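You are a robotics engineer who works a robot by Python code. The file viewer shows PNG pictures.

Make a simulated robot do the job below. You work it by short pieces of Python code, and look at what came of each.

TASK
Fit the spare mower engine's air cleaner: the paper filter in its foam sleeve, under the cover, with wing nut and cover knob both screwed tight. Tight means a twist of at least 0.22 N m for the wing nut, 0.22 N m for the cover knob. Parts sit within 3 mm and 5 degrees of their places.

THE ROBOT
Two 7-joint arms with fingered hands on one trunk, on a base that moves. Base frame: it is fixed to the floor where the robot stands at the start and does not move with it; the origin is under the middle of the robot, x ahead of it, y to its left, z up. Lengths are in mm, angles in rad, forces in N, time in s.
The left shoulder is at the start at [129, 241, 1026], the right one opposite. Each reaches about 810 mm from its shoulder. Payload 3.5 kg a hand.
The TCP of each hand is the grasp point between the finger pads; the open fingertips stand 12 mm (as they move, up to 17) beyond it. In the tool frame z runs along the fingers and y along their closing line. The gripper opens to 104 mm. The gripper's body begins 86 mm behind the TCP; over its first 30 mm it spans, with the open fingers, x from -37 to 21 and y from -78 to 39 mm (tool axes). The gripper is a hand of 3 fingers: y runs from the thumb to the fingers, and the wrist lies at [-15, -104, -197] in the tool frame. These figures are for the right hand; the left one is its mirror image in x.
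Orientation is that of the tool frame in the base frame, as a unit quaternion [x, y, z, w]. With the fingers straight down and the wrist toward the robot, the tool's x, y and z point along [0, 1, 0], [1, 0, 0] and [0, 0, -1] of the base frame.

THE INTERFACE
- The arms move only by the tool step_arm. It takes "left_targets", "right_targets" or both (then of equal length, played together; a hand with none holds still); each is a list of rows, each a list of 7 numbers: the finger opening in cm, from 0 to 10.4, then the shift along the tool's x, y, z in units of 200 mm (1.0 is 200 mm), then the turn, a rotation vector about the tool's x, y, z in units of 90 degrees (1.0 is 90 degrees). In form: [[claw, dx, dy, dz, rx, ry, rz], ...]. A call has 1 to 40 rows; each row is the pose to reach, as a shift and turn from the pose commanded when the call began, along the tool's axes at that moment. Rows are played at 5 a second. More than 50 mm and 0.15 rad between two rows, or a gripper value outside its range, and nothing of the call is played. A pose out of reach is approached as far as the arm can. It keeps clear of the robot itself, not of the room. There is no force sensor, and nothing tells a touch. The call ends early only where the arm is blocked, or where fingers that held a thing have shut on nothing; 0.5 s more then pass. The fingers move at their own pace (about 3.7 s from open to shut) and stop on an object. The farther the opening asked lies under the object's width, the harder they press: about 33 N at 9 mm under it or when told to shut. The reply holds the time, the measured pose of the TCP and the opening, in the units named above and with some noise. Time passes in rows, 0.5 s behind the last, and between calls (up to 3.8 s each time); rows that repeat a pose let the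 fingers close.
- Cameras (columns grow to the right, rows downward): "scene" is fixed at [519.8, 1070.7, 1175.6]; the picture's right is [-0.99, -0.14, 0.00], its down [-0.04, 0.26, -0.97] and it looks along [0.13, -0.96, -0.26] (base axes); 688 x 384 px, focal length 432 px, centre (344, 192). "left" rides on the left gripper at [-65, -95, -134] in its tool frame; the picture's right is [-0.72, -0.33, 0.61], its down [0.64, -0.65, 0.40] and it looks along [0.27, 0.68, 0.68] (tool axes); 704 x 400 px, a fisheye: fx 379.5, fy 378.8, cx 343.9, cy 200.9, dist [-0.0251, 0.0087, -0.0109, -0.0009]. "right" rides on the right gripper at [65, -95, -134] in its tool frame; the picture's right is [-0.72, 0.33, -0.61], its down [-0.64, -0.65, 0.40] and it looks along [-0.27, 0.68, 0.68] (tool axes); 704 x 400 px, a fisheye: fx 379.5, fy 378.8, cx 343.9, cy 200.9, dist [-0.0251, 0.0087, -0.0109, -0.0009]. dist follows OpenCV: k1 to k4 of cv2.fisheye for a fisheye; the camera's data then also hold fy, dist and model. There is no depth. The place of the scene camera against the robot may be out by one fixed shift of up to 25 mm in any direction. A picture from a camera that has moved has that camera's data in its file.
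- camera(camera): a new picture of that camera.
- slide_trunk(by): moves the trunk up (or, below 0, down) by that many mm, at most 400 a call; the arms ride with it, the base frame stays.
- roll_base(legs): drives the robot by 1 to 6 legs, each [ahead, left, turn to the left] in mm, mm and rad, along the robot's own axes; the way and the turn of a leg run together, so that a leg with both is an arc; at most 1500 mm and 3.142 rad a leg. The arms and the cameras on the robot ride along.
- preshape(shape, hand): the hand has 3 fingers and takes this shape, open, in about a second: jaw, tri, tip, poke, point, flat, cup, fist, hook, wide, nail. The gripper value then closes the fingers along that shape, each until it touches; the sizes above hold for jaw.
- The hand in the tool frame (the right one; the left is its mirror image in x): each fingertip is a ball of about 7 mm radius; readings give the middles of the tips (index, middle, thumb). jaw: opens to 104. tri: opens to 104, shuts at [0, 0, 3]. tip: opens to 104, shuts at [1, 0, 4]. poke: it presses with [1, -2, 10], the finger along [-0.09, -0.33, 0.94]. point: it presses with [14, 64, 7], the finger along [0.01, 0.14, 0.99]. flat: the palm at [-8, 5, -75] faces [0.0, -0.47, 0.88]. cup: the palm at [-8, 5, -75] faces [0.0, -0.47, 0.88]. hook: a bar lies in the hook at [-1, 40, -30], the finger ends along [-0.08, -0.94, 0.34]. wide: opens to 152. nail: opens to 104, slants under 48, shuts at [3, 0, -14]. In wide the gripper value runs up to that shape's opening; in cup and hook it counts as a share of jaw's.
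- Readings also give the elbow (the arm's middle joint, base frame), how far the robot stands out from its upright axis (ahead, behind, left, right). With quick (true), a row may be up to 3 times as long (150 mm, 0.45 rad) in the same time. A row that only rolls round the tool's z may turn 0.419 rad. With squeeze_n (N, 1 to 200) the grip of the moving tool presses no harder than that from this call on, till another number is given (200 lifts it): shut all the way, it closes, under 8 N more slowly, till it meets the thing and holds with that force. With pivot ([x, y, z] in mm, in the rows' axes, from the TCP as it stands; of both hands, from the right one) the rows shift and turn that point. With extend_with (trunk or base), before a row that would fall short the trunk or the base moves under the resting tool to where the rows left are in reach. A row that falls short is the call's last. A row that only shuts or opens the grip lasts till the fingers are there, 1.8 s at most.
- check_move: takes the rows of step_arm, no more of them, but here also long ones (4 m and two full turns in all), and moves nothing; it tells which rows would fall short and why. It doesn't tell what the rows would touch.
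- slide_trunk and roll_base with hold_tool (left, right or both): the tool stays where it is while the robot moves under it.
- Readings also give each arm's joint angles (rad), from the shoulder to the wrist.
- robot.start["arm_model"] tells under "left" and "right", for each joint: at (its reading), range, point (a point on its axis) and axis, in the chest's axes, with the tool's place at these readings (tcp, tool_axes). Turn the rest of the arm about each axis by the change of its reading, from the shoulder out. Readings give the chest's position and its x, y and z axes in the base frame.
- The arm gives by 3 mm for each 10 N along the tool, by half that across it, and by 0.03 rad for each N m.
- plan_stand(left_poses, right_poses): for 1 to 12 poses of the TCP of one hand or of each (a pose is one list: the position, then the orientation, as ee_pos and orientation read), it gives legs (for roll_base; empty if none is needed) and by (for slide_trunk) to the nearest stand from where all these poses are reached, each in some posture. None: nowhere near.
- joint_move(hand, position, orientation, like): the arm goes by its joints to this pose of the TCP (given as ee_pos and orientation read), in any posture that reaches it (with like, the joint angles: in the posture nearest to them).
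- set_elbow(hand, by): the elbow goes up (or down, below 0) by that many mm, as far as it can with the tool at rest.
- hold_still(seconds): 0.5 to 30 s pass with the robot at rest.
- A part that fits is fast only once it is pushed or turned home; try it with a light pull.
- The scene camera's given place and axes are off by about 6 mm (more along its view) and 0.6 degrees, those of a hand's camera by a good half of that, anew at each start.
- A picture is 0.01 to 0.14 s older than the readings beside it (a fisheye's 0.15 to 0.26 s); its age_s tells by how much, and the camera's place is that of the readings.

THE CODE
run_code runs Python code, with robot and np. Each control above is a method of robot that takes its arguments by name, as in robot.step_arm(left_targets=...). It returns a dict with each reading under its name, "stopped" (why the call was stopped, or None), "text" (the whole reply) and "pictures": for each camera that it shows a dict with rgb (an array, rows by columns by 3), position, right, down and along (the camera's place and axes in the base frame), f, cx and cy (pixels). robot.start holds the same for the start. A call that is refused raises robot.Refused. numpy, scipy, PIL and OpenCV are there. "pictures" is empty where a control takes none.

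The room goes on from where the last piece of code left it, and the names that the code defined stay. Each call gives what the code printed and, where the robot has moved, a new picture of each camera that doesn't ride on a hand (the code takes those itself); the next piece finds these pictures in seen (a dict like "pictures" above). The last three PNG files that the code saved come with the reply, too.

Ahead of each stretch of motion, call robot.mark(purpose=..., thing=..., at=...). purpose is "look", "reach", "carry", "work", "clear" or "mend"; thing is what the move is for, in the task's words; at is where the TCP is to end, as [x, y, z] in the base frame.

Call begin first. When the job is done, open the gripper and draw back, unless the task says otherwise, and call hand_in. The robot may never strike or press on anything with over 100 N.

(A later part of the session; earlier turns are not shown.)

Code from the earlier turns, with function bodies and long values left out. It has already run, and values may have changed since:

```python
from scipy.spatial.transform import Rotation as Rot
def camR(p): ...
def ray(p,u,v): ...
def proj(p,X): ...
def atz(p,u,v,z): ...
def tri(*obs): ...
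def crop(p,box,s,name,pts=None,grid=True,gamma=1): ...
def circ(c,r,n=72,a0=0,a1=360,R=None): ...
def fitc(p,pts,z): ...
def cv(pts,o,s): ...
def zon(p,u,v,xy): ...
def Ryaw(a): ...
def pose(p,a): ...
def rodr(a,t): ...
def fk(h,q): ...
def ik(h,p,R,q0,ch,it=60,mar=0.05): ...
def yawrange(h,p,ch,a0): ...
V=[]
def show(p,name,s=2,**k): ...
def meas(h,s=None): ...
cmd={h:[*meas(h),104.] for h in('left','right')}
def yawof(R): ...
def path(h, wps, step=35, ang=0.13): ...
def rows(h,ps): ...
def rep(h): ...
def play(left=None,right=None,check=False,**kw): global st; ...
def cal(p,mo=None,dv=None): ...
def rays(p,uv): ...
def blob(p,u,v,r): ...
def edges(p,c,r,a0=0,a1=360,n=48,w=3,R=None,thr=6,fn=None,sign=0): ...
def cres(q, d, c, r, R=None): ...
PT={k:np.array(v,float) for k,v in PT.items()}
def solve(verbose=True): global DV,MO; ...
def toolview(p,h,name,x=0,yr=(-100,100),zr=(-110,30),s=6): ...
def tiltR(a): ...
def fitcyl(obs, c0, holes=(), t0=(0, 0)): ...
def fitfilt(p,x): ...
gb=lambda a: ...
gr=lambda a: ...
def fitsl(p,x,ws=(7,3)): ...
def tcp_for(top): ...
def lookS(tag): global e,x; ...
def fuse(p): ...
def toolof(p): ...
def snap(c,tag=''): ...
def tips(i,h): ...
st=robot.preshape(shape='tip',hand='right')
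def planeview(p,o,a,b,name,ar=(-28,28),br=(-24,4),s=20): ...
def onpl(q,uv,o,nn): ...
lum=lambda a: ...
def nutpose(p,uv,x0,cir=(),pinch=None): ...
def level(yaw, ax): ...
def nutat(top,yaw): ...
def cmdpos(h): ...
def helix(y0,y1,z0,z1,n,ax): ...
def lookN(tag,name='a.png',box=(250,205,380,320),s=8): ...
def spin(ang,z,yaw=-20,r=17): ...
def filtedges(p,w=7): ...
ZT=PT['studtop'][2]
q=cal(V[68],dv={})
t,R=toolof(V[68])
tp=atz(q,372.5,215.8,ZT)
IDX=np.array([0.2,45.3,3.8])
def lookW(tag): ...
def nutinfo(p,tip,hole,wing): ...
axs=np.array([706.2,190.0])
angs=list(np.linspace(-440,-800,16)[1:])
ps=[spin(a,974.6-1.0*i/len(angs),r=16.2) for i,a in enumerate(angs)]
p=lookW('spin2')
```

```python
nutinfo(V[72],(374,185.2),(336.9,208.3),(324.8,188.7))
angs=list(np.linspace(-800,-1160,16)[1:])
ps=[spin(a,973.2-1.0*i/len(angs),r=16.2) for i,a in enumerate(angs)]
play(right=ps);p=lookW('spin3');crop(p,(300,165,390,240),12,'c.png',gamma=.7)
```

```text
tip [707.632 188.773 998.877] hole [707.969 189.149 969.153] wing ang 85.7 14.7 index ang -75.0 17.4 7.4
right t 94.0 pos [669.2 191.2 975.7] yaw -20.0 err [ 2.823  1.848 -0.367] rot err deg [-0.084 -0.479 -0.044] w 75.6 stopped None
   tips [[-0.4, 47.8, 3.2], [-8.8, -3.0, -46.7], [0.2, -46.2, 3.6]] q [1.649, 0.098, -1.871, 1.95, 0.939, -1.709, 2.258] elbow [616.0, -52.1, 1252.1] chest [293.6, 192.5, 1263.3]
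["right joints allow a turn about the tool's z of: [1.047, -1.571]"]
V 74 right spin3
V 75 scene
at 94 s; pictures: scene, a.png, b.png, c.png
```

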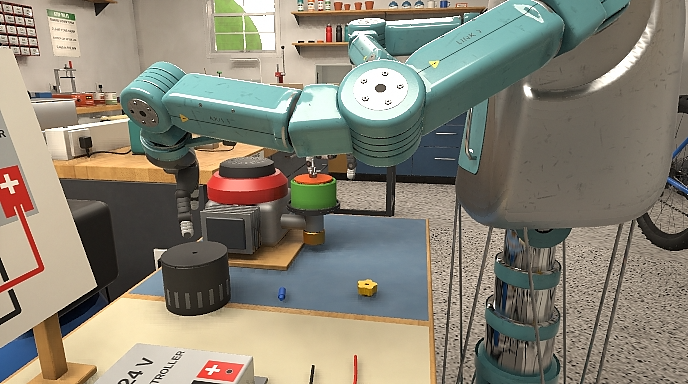

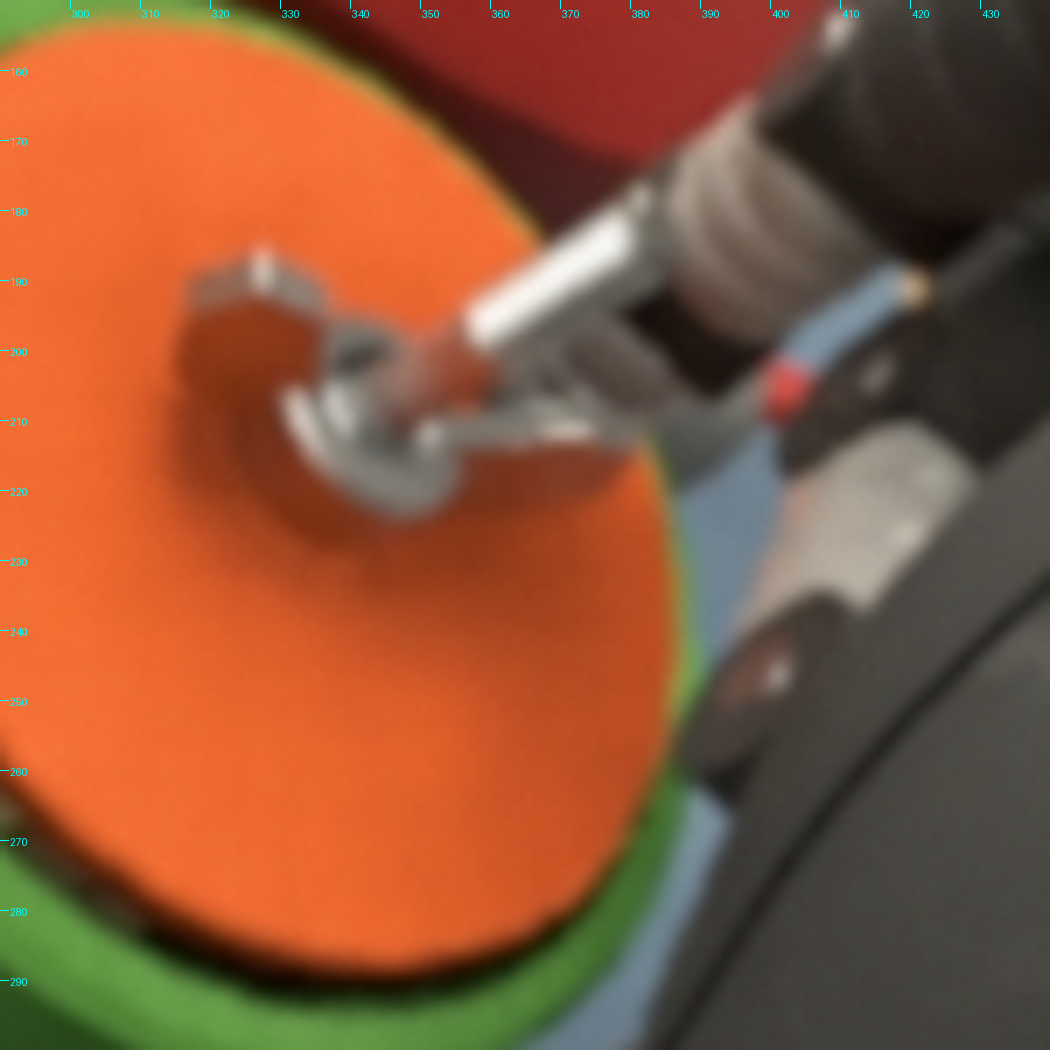

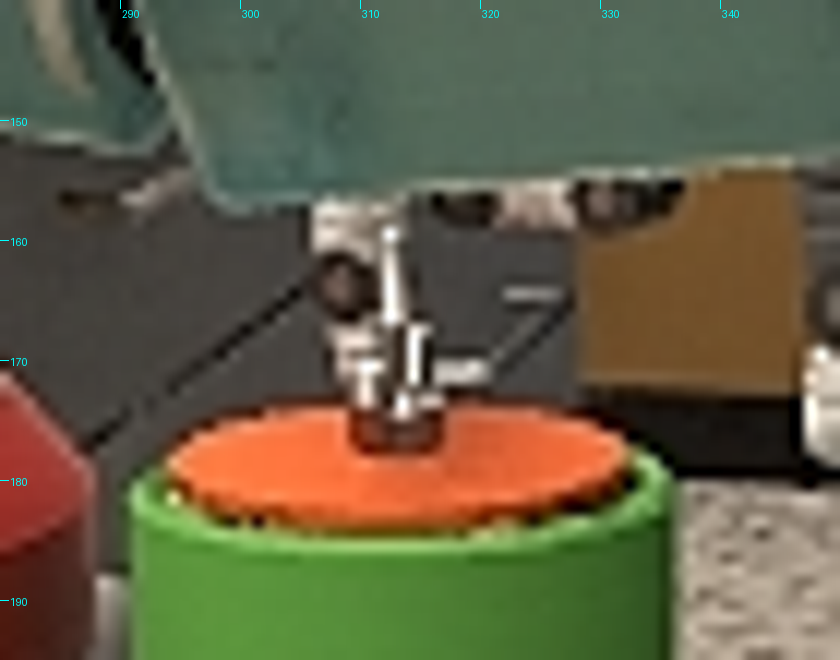

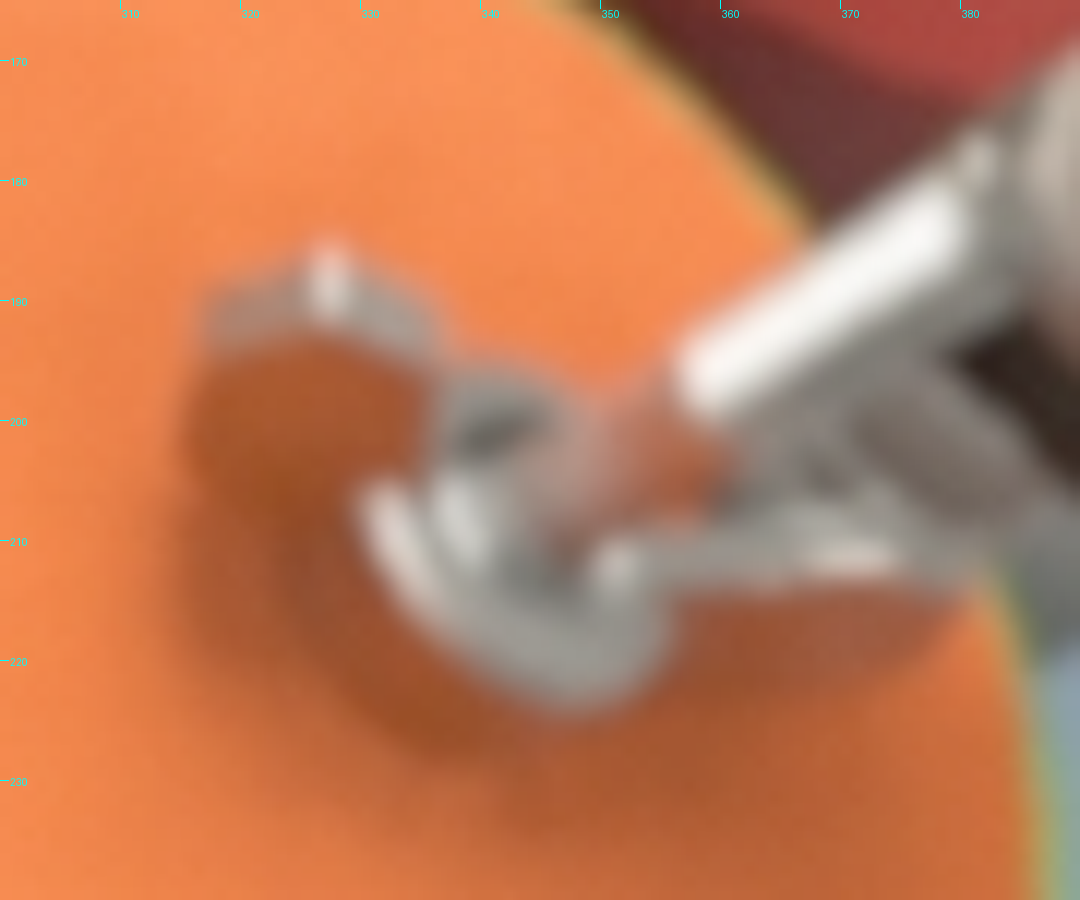

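```python
a0=-1160
for k in range(3):
    angs=np.linspace(a0,a0-120,6)[1:];a0-=120
    play(right=[spin(a,973.0,r=16.2) for a in angs]);p=lookW('spin4')
    t,R=toolof(p);ix=t+R@np.array(st['right_fingertips'][0]);want=cmd['right'][0]+cmd['right'][1]@IDX;a=np.radians(a0);lag=(want-ix)@[np.sin(a),-np.cos(a),0]
    print(a0,'lag',lag,'finger',np.array(st['right_fingertips'][0])-IDX)
    if lag>6.5 or st['stopped']: break
```

```text
right t 95.5 pos [648.9 210.2 975.7] yaw -20.4 err [ 0.56  -0.646 -1.1  ] rot err deg [-0.216 -0.291 -0.363] w 76.0 stopped None
   tips [[-0.2, 42.0, 5.1], [-8.8, -3.0, -46.7], [0.2, -46.2, 3.6]] q [1.627, 0.026, -1.848, 1.939, 0.958, -1.765, 2.304] elbow [615.3, -27.4, 1246.0] chest [293.2, 192.2, 1263.3]
["right joints allow a turn about the tool's z of: [1.047, -1.571]"]
V 76 right spin4
V 77 scene 
-1280 lag -0.31979184779904507 finger [-0.4 -3.3  1.3]
right t 97.4 pos [674.4 218.1 975.5] yaw -19.7 err [-1.573  2.381 -1.3  ] rot err deg [ 0.038 -0.253  0.303] w 71.8 stopped None
   tips [[0.7, 39.5, 3.3], [-8.8, -3.0, -46.7], [0.2, -46.2, 3.6]] q [1.648, 0.016, -1.852, 1.848, 0.963, -1.7, 2.231] elbow [616.5, -25.5, 1248.4] chest [293.2, 193.0, 1260.9]
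["right joints allow a turn about the tool's z of: [1.222, -1.571]"]
V 78 right spin4
V 79 scene 
-1400 lag 9.450342471768456 finger [ 0.5 -5.8 -0.5]
at 97 s; pictures: scene, a.png, b.png
```

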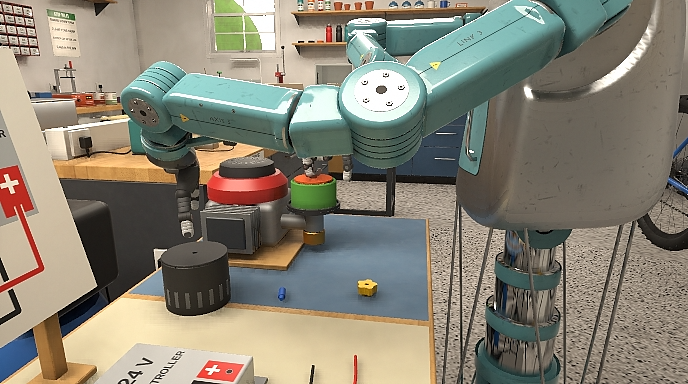

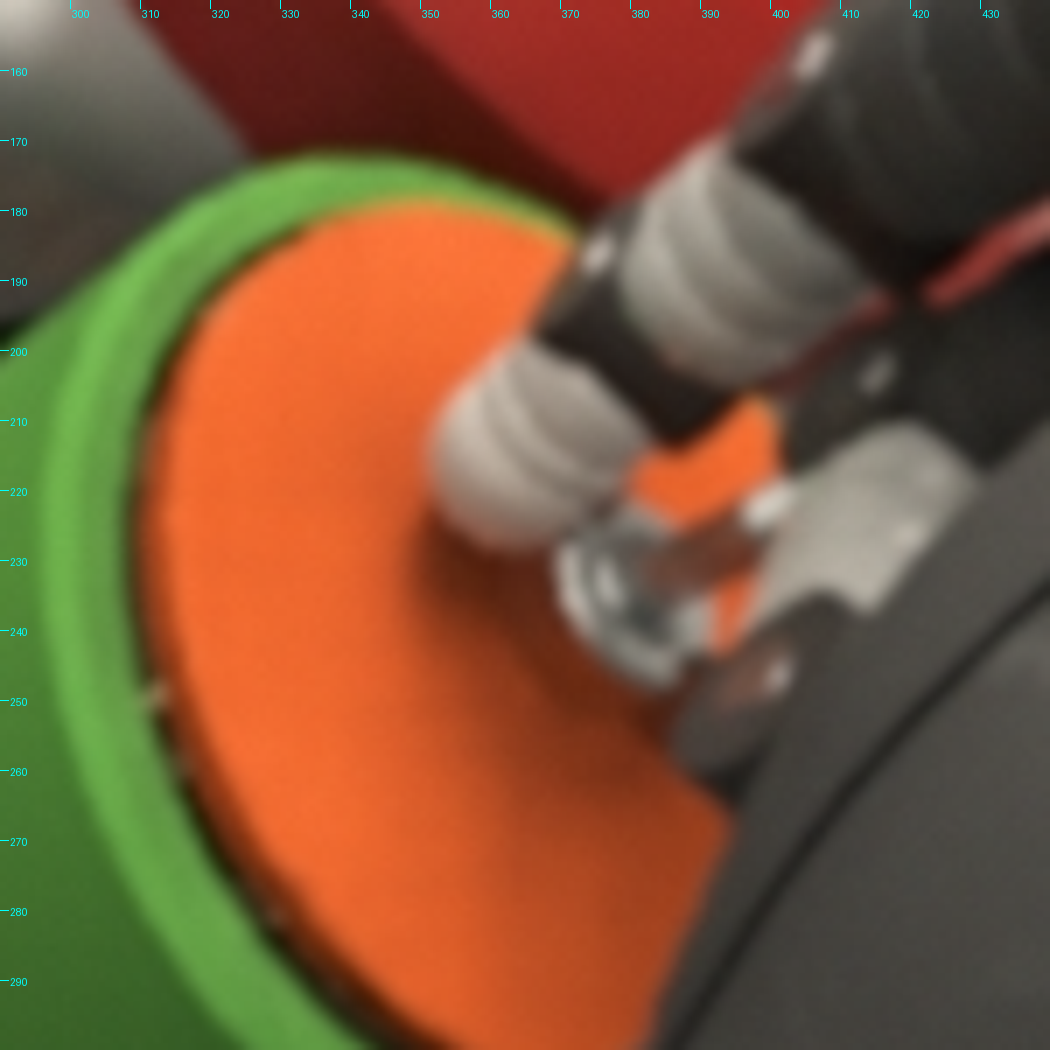

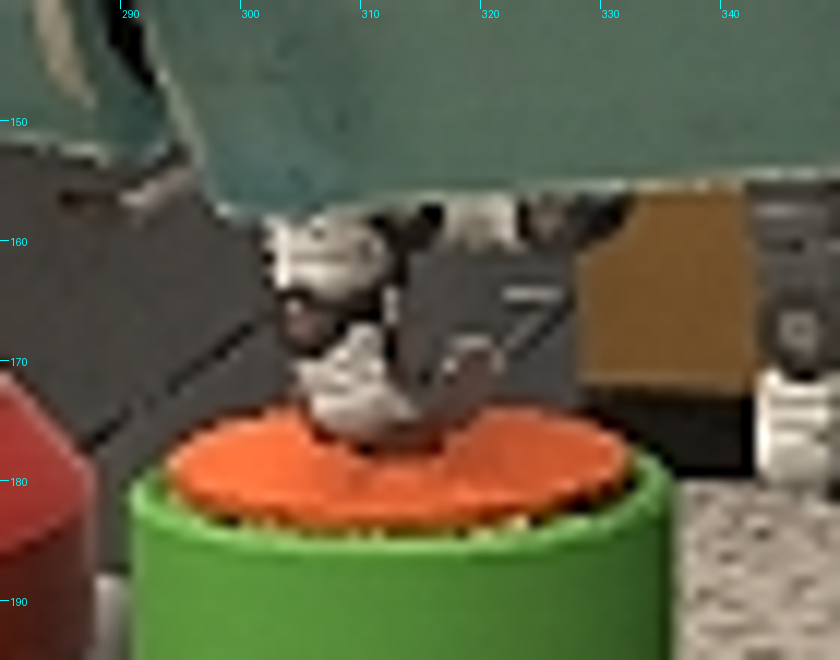

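```python
TIL=np.radians(8);AXT=np.array([-np.sin(TIL),0,np.cos(TIL)]);MID=np.array([0.2,-.9,3.5])
def twist(yaw,z,w=19.):
    R=level(yaw,AXT);return (np.r_[axs,z]-R@MID,R,w)
axs=np.array([706.6,189.8])
T_=twist(95,972);print('middle knuckle rel stud',T_[0]+T_[1]@[-.5,0,-27]-np.r_[axs,999],'x_tool',T_[1][:,0])
a=spin(90,974,r=19);b=spin(90,989,r=20)
ps=path('right',[(a[0],a[1],75,8),(b[0],b[1],75,10),([691,204,993],38,75),twist(95,988,20)])
r=play(right=ps,check=True)
if 'every row is in reach' in r['text']:
    robot.mark(purpose='reach',thing='wing nut',at=list(map(float,twist(95,972)[0])))
    play(right=ps);p=snap('right','over seated nut');crop(p,(270,210,410,340),8,'a.png',gamma=.8);crop(snap('scene'),(280,140,350,195),12,'b.png')
```

```text
middle knuckle rel stud [4.841 1.327 3.106] x_tool [-0.986 -0.086  0.139]
20 rows: every row is in reach
right fingertips at the last pose, as now bent (base frame): [[703.0, 231.0, 987.0], [723.0, 189.0, 1036.0], [711.0, 145.0, 988.0]]
right t 102.0 pos [708.6 191.6 990.9] yaw 94.9 err [ 1.396  0.844 -0.538] rot err deg [-0.11  -0.087 -0.053] w 19.3 stopped None
   tips [[-0.2, 16.2, 3.8], [-8.7, -3.6, -47.2], [-0.2, -19.4, 4.2]] q [1.621, 0.379, -1.773, 1.447, 2.119, -0.925, -0.78] elbow [603.0, -130.1, 1244.1] chest [293.6, 191.9, 1262.6]
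["right joints allow a turn about the tool's z of: [0.524, -1.222]"]
V 80 right over seated nut
V 81 scene
at 102 s; pictures: scene, a.png, b.png
```

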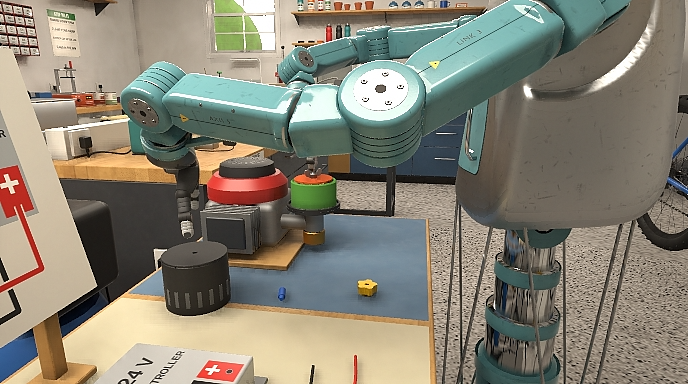

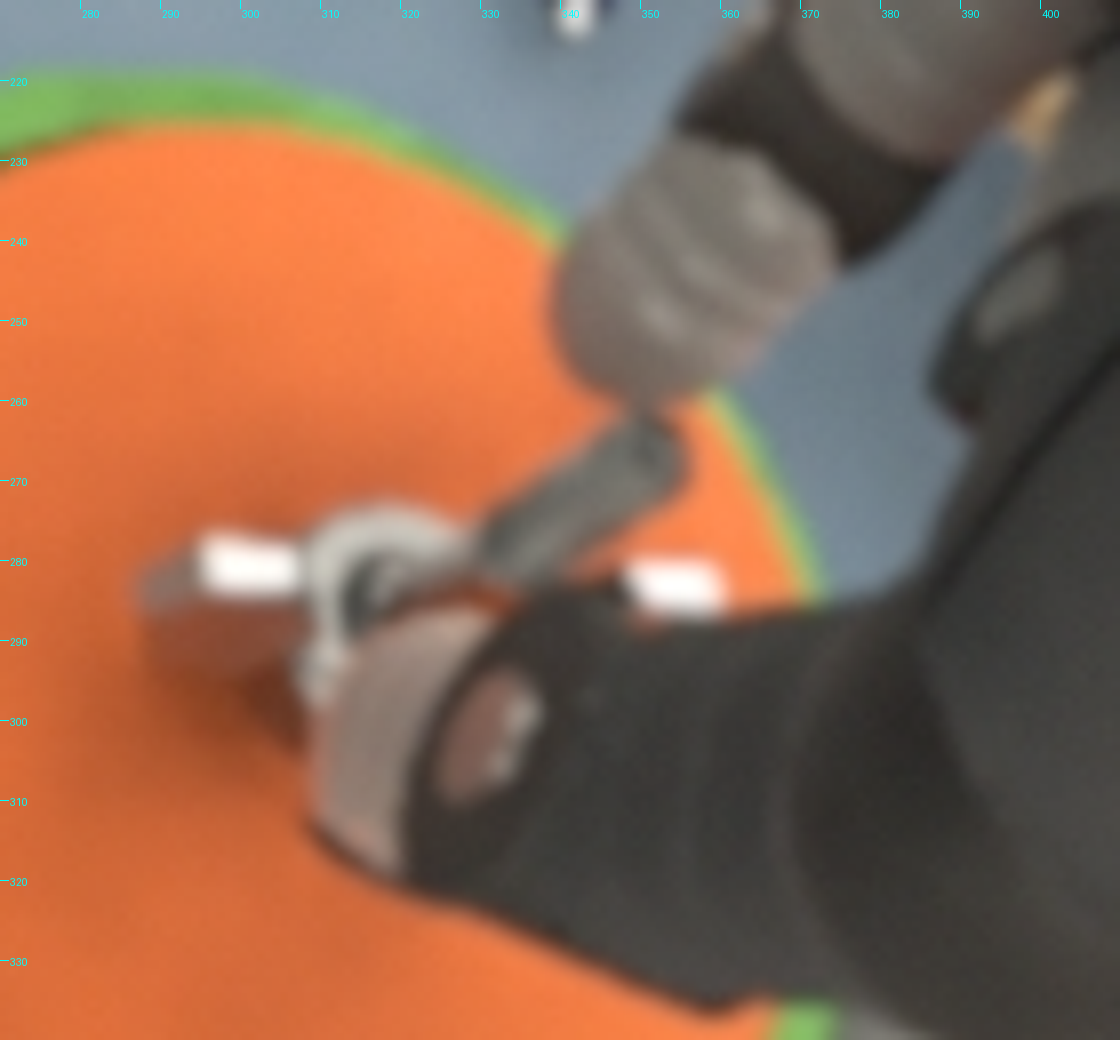

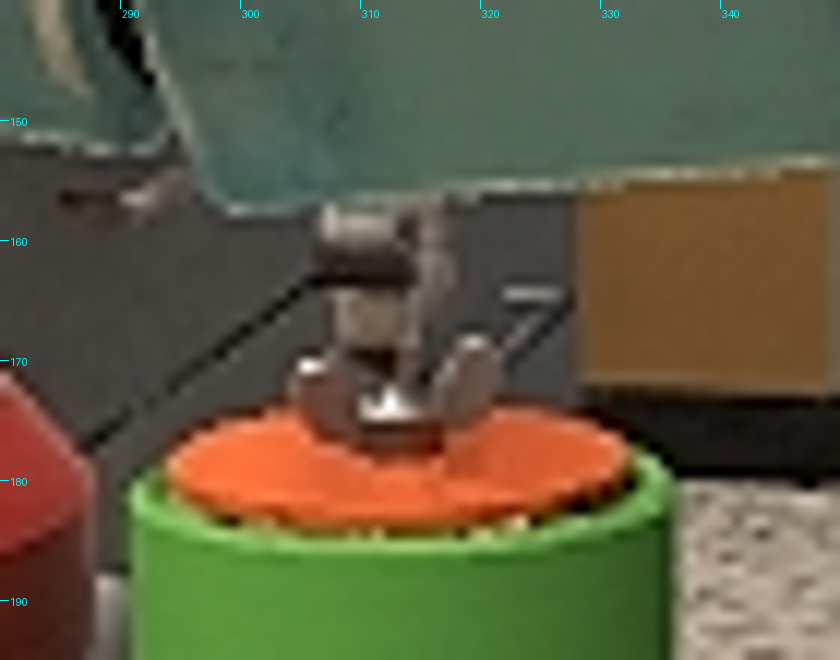

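```python
p=V[80];nutinfo(p,(351,267.7),(319.5,284.5),(354.5,283.4));q=cal(p,dv={});t,R=toolof(p)
A=atz(q,301.3,280.8,976.5);B=atz(q,354.5,283.4,976.5);wa=np.degrees(np.arctan2(*(B-A)[1::-1]));print((A+B)/2,wa,'mid',t+R@[-.2,-1.6,4])
MID=np.array([-.2,-1.4,3.9])
robot.mark(purpose='work',thing='wing nut',at=list(map(float,twist(wa+10,971.5)[0])))
play(right=path('right',[(*twist(95,971.5,20),6),twist(wa+34,971.5,20)]))
def lookT(tag,name='a.png'):
    p=snap('right',tag);crop(p,(280,205,420,335),8,name,gamma=.8);t,R=toolof(p)
    print('cam rot err',np.degrees(Rot.from_matrix(R@cmd['right'][1].T).as_rotvec()));return p
p=lookT('twist0');show(p,'b.png')
```

```text
tip [707.754 189.24  998.877] hole [706.064 189.894 970.091] wing ang 29.3 15.2 index ang 87.3 17.5 16.4
[708.09  190.313 976.5  ] 36.430952448451286 mid [708.372 189.637 986.373]
right t 103.9 pos [707.4 190.6 974.6] yaw 70.1 err [ 0.006 -0.404 -0.79 ] rot err deg [ 0.134  0.123 -0.287] w 20.1 stopped None
   tips [[-1.0, 16.9, 3.8], [-8.7, -3.6, -47.2], [-0.6, -18.8, 3.3]] q [1.751, 0.442, -2.005, 1.686, 1.843, -0.531, -0.119] elbow [598.5, -154.1, 1274.8] chest [293.8, 192.0, 1262.6]
["right joints allow a turn about the tool's z of: [0.0, -1.745]"]
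V 82 right twist0
cam rot err [-0.058  0.149 -0.102]
at 104 s; pictures: scene, a.png, b.png
```

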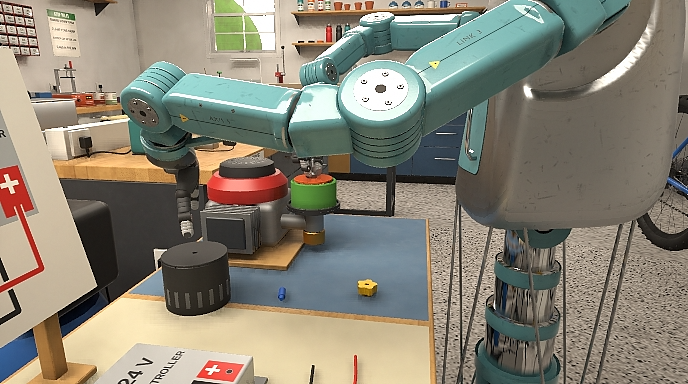

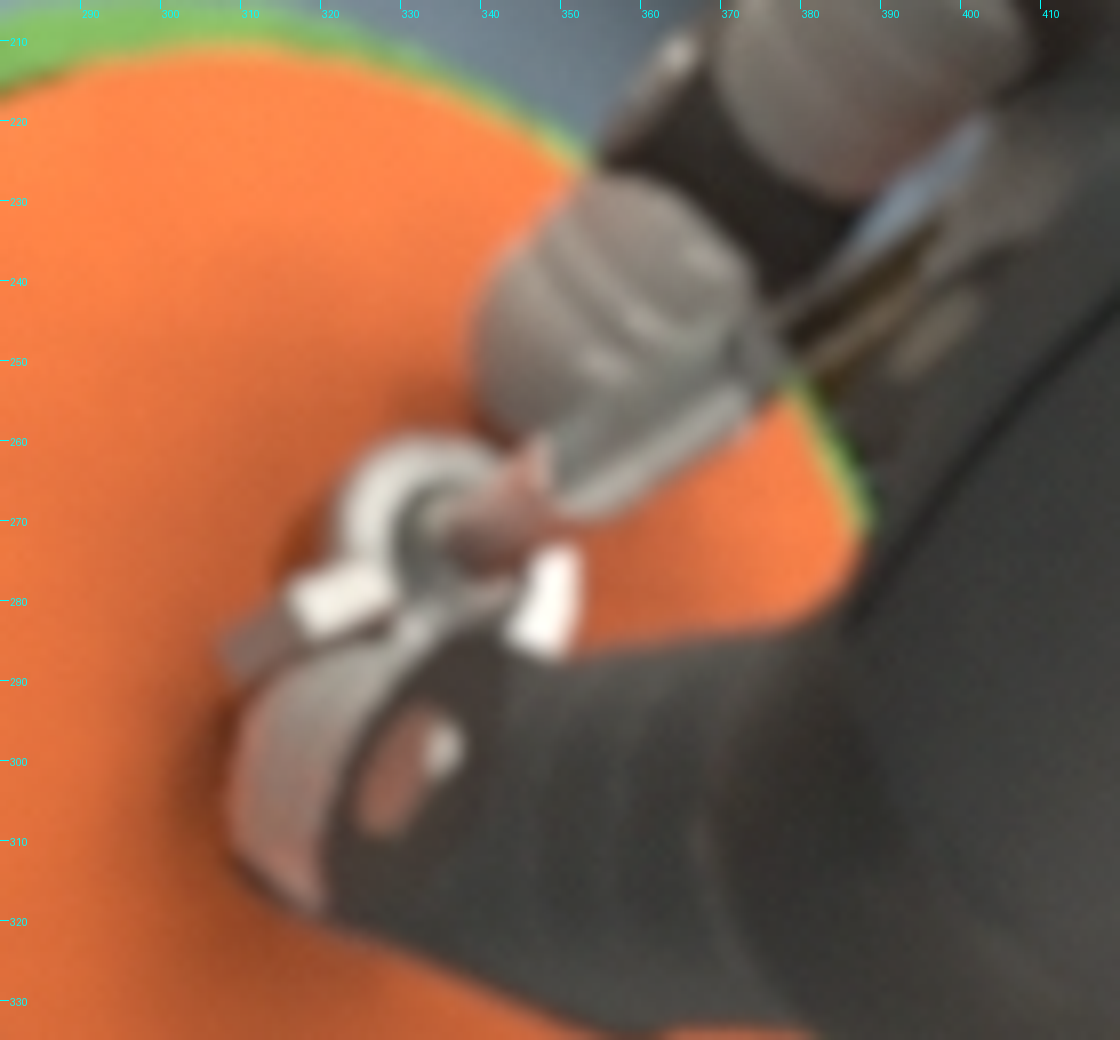

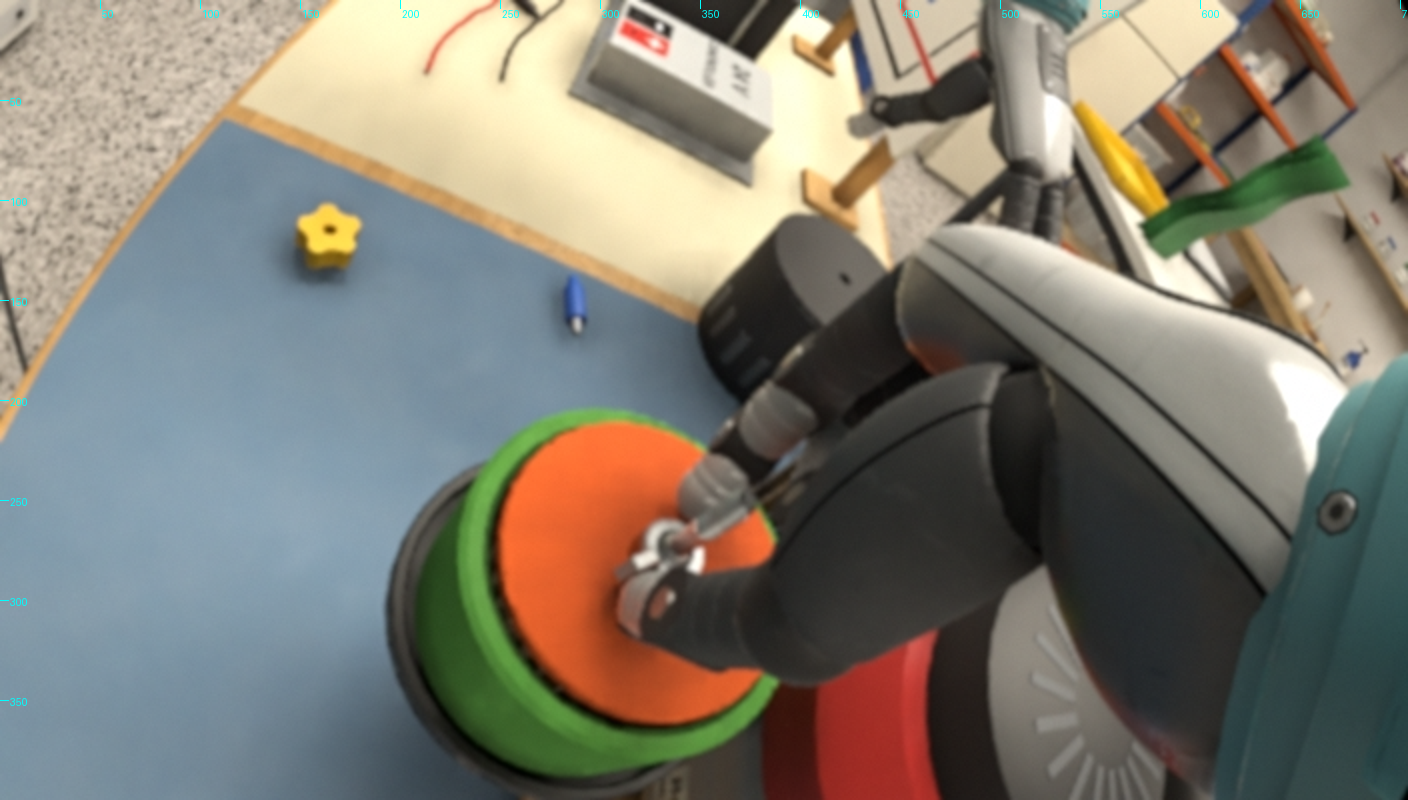

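```python
yw=wa+34
r=play(right=[twist(y,971.5,20) for y in np.linspace(yw,yw-100,17)[1:]],check=True)
if 'every row is in reach' in r['text']:
    play(right=[twist(y,971.5,20) for y in np.linspace(yw,yw-25,6)[1:]],squeeze_n=200);yw-=25
    p=lookT('twist1');crop(snap('scene'),(280,140,350,195),12,'b.png')
```

```text
16 rows: every row is in reach
right fingertips at the last pose, as now bent (base frame): [[723.0, 181.0, 971.0], [697.0, 177.0, 1020.0], [693.0, 198.0, 972.0]]
right t 105.3 pos [707.3 190.6 975. ] yaw 45.6 err [-0.528  0.045 -0.39 ] rot err deg [-0.002 -0.198  0.168] w 19.5 stopped None
   tips [[1.2, 13.5, 2.5], [-8.1, -3.8, -51.2], [-3.8, -15.9, 1.8]] q [1.813, 0.445, -2.077, 1.888, 1.059, -0.557, 1.023] elbow [594.9, -155.9, 1292.3] chest [293.8, 192.0, 1262.5]
["right joints allow a turn about the tool's z of: [2.793, -0.175]"]
V 83 right twist1
cam rot err [ 0.051 -0.187  0.085]
V 84 scene
at 105 s; pictures: scene, a.png, b.png
```

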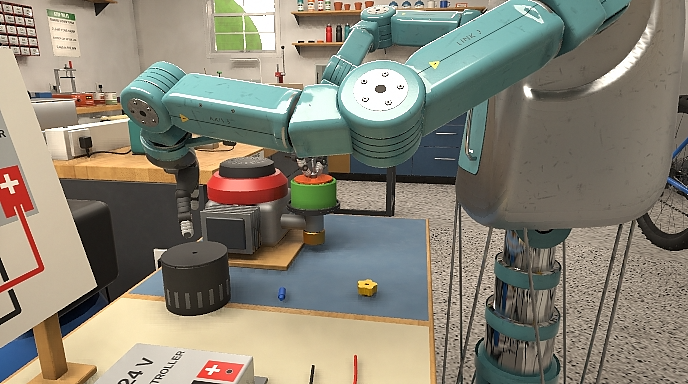

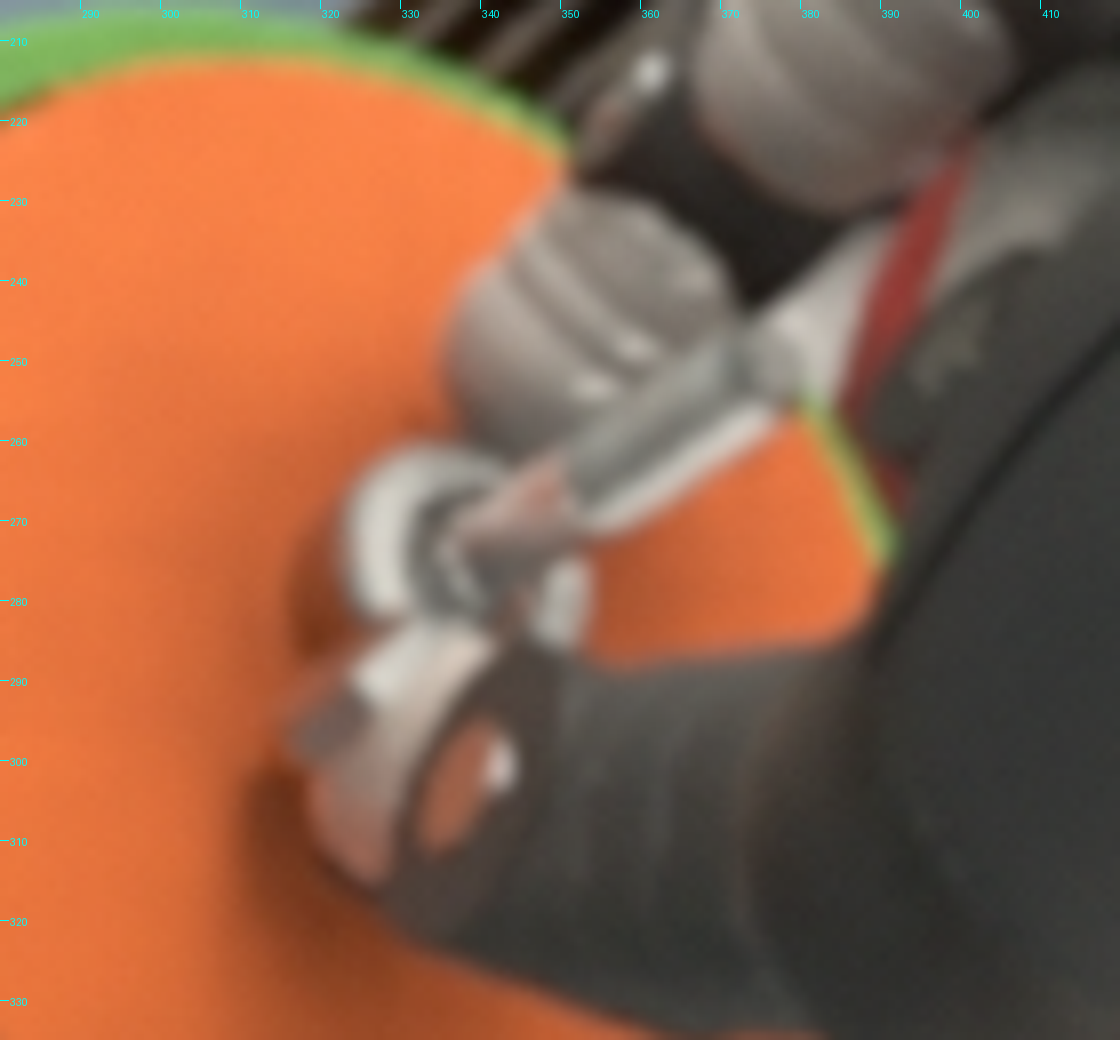

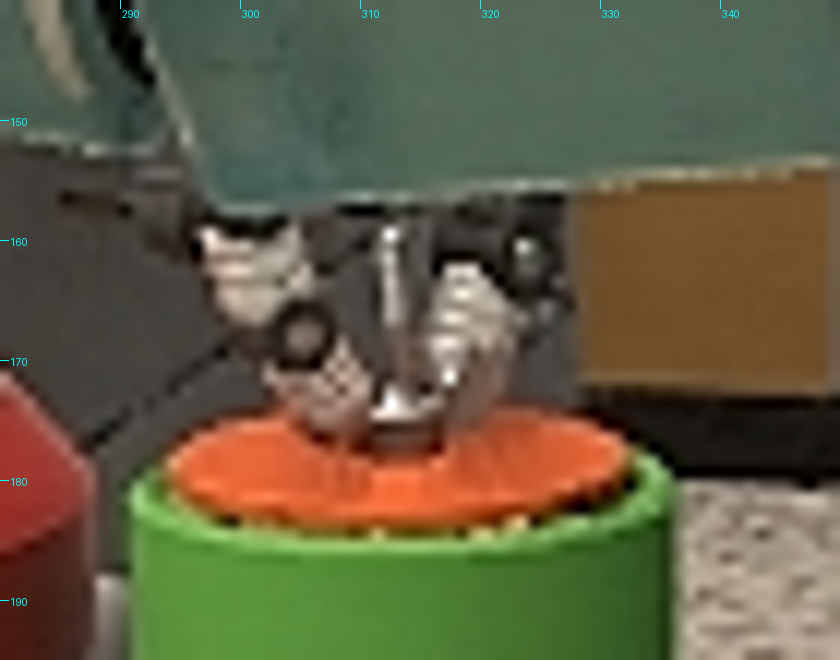

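```python
play(right=[twist(y,971.5,20) for y in np.linspace(yw,yw-15,4)[1:]]);yw-=15
p=lookT('twist2');crop(snap('scene'),(280,140,350,195),12,'b.png')
```

```text
right t 106.3 pos [706.2 190.6 975.5] yaw 30.8 err [-1.782  0.388  0.11 ] rot err deg [0.073 0.007 0.319] w 17.3 stopped None
   tips [[1.2, 15.3, 3.9], [-8.8, -4.5, -48.5], [-5.1, -16.8, 2.4]] q [1.735, 0.452, -1.976, 1.965, 0.846, -0.817, 1.388] elbow [596.5, -156.6, 1269.7] chest [293.3, 192.3, 1262.1]
["right joints allow a turn about the tool's z of: [2.269, -0.524]"]
V 85 right twist2
cam rot err [0.124 0.175 0.162]
V 86 scene
at 106 s; pictures: scene, a.png, b.png
```

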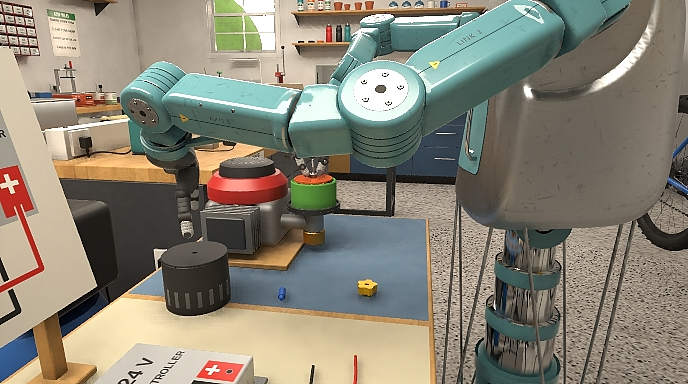

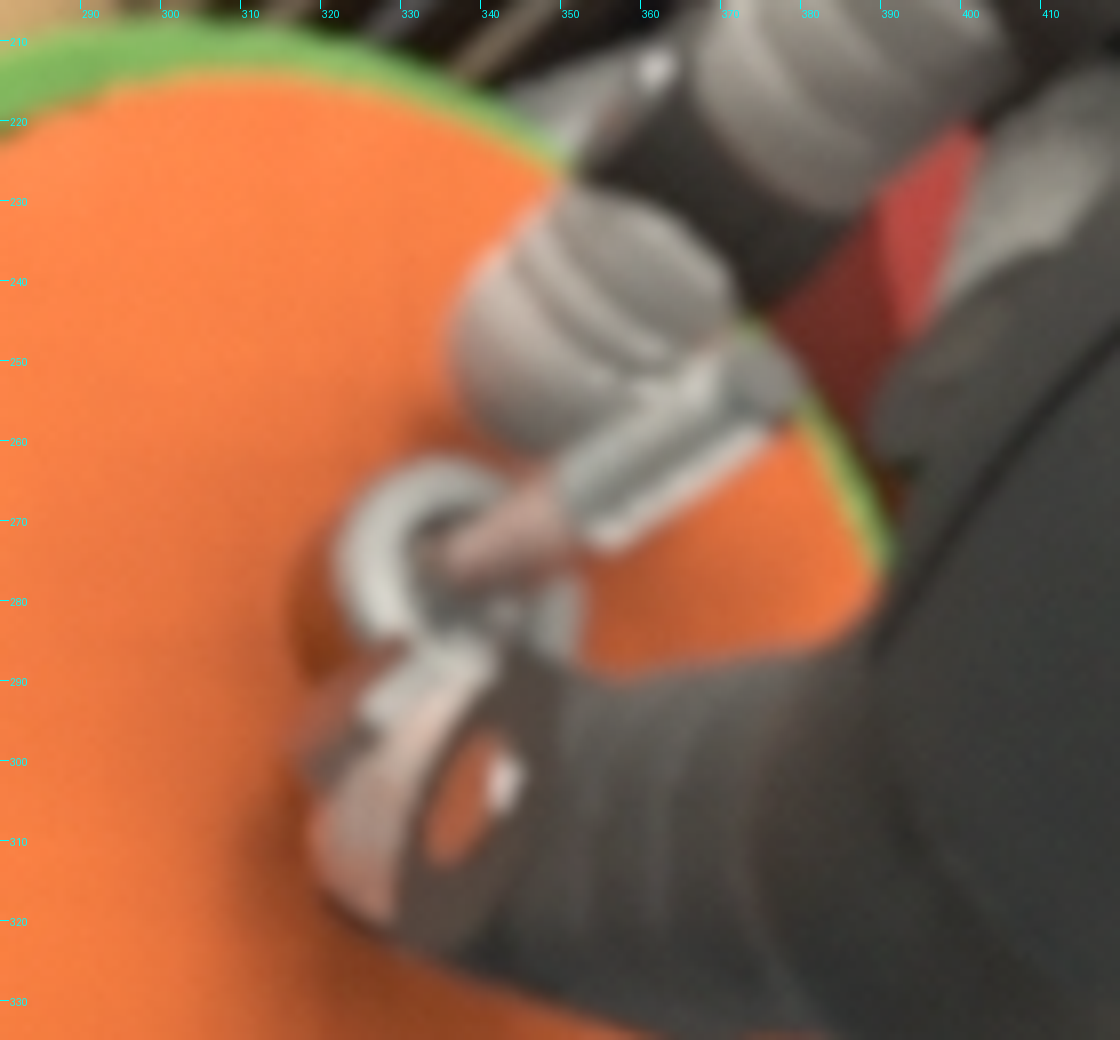

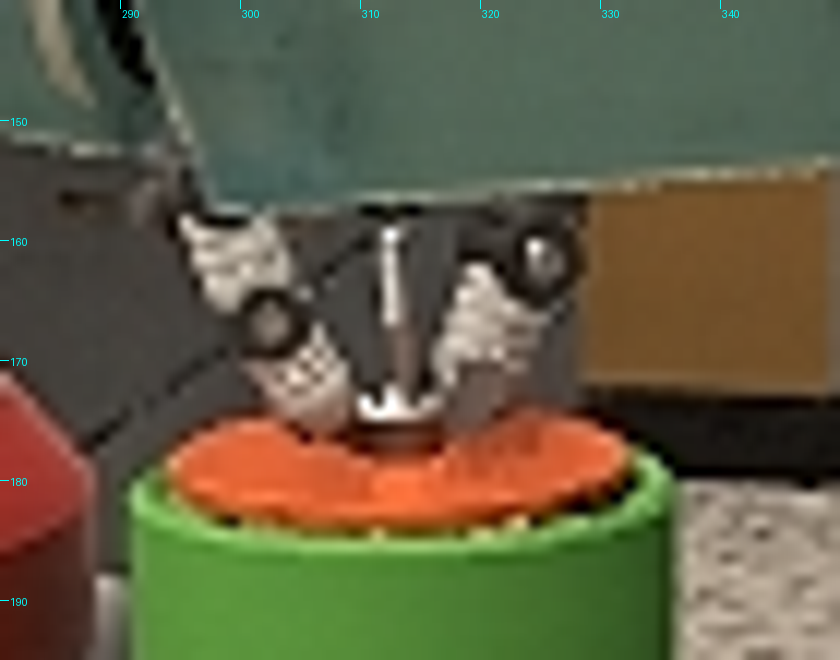

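```python
play(right=[twist(y,971.2,20) for y in np.linspace(yw,yw-25,6)[1:]]);yw-=25
p=lookT('twist3');crop(snap('scene'),(280,140,350,195),12,'b.png')
```

```text
right t 107.8 pos [707.6 192.6 976.4] yaw 6.1 err [-0.426  3.011  1.31 ] rot err deg [-0.115 -0.187  0.651] w 18.4 stopped None
   tips [[2.1, 14.9, 3.5], [-9.4, -4.5, -47.5], [-8.5, -17.6, 2.4]] q [1.669, 0.354, -1.904, 2.005, 0.738, -1.22, 1.845] elbow [605.2, -128.9, 1253.8] chest [293.3, 192.5, 1262.5]
["right joints allow a turn about the tool's z of: [1.745, -1.222]"]
V 87 right twist3
cam rot err [ 0.017 -0.182  0.56 ]
V 88 scene
at 108 s; pictures: scene, a.png, b.png
```

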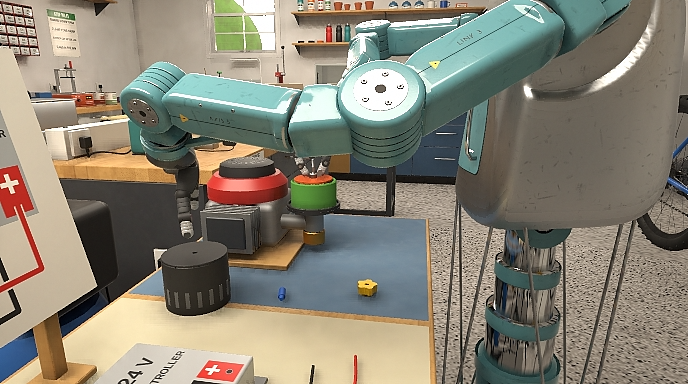

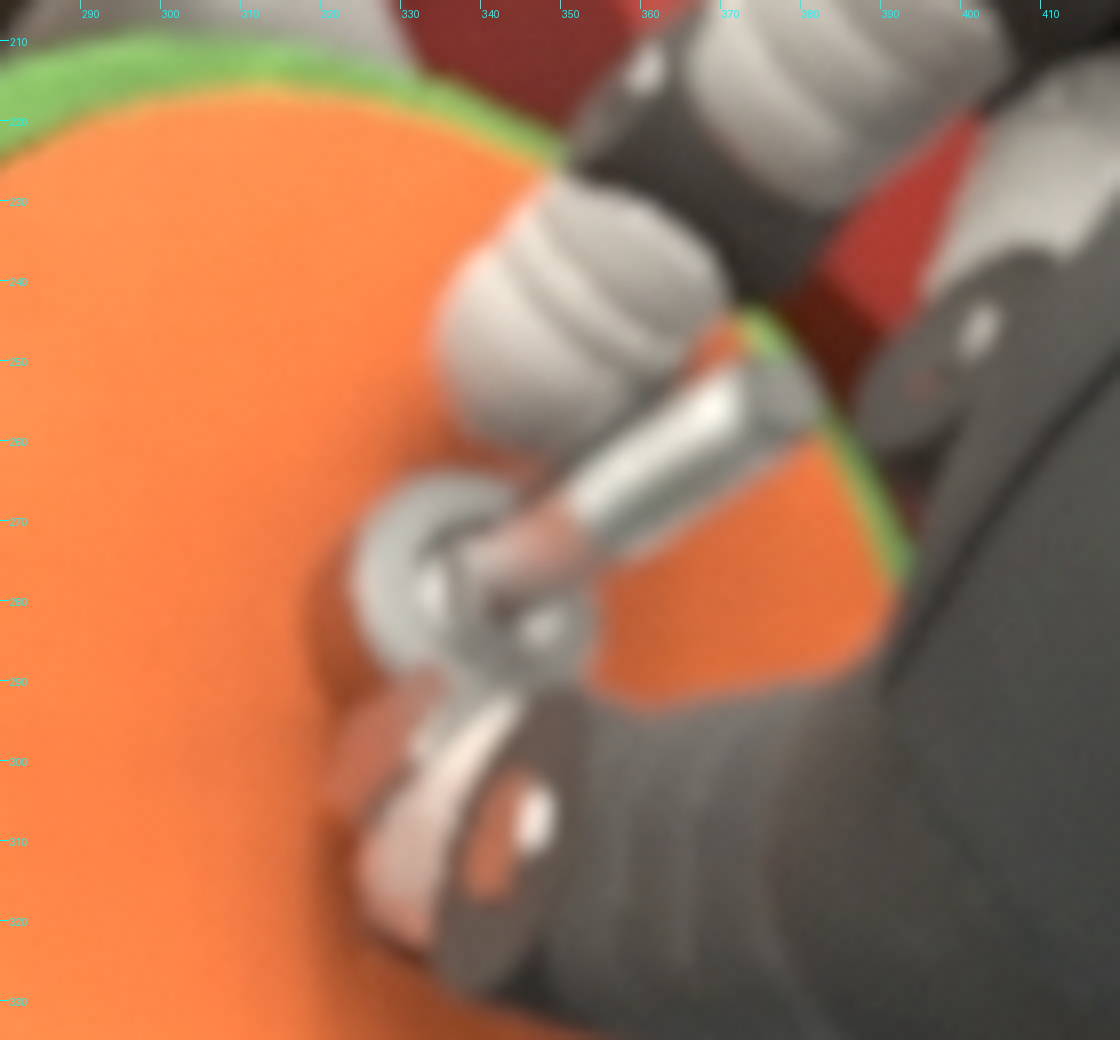

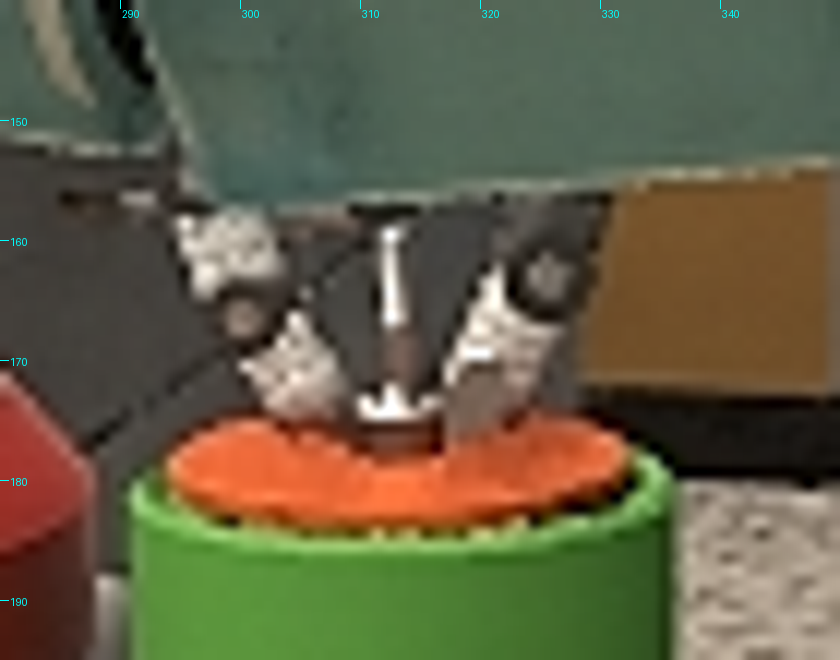

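```python
play(right=[twist(y,970.8,20) for y in np.linspace(yw,yw-12,4)[1:]]);yw-=12
p=lookT('twist4');crop(snap('scene'),(280,140,350,195),12,'b.png')
```

```text
right t 108.9 pos [708.6 191.4 975.9] yaw -5.9 err [0.649 2.103 1.21 ] rot err deg [ 0.029 -0.155  0.627] w 18.6 stopped None
   tips [[2.1, 14.9, 3.5], [-9.4, -4.5, -47.5], [-9.1, -17.1, 1.5]] q [1.648, 0.293, -1.88, 1.984, 0.757, -1.388, 2.026] elbow [610.6, -111.8, 1250.0] chest [293.7, 192.7, 1262.0]
["right joints allow a turn about the tool's z of: [1.571, -1.396]"]
V 89 right twist4
cam rot err [ 0.191 -0.13   0.709]
V 90 scene
at 109 s; pictures: scene, a.png, b.png
```

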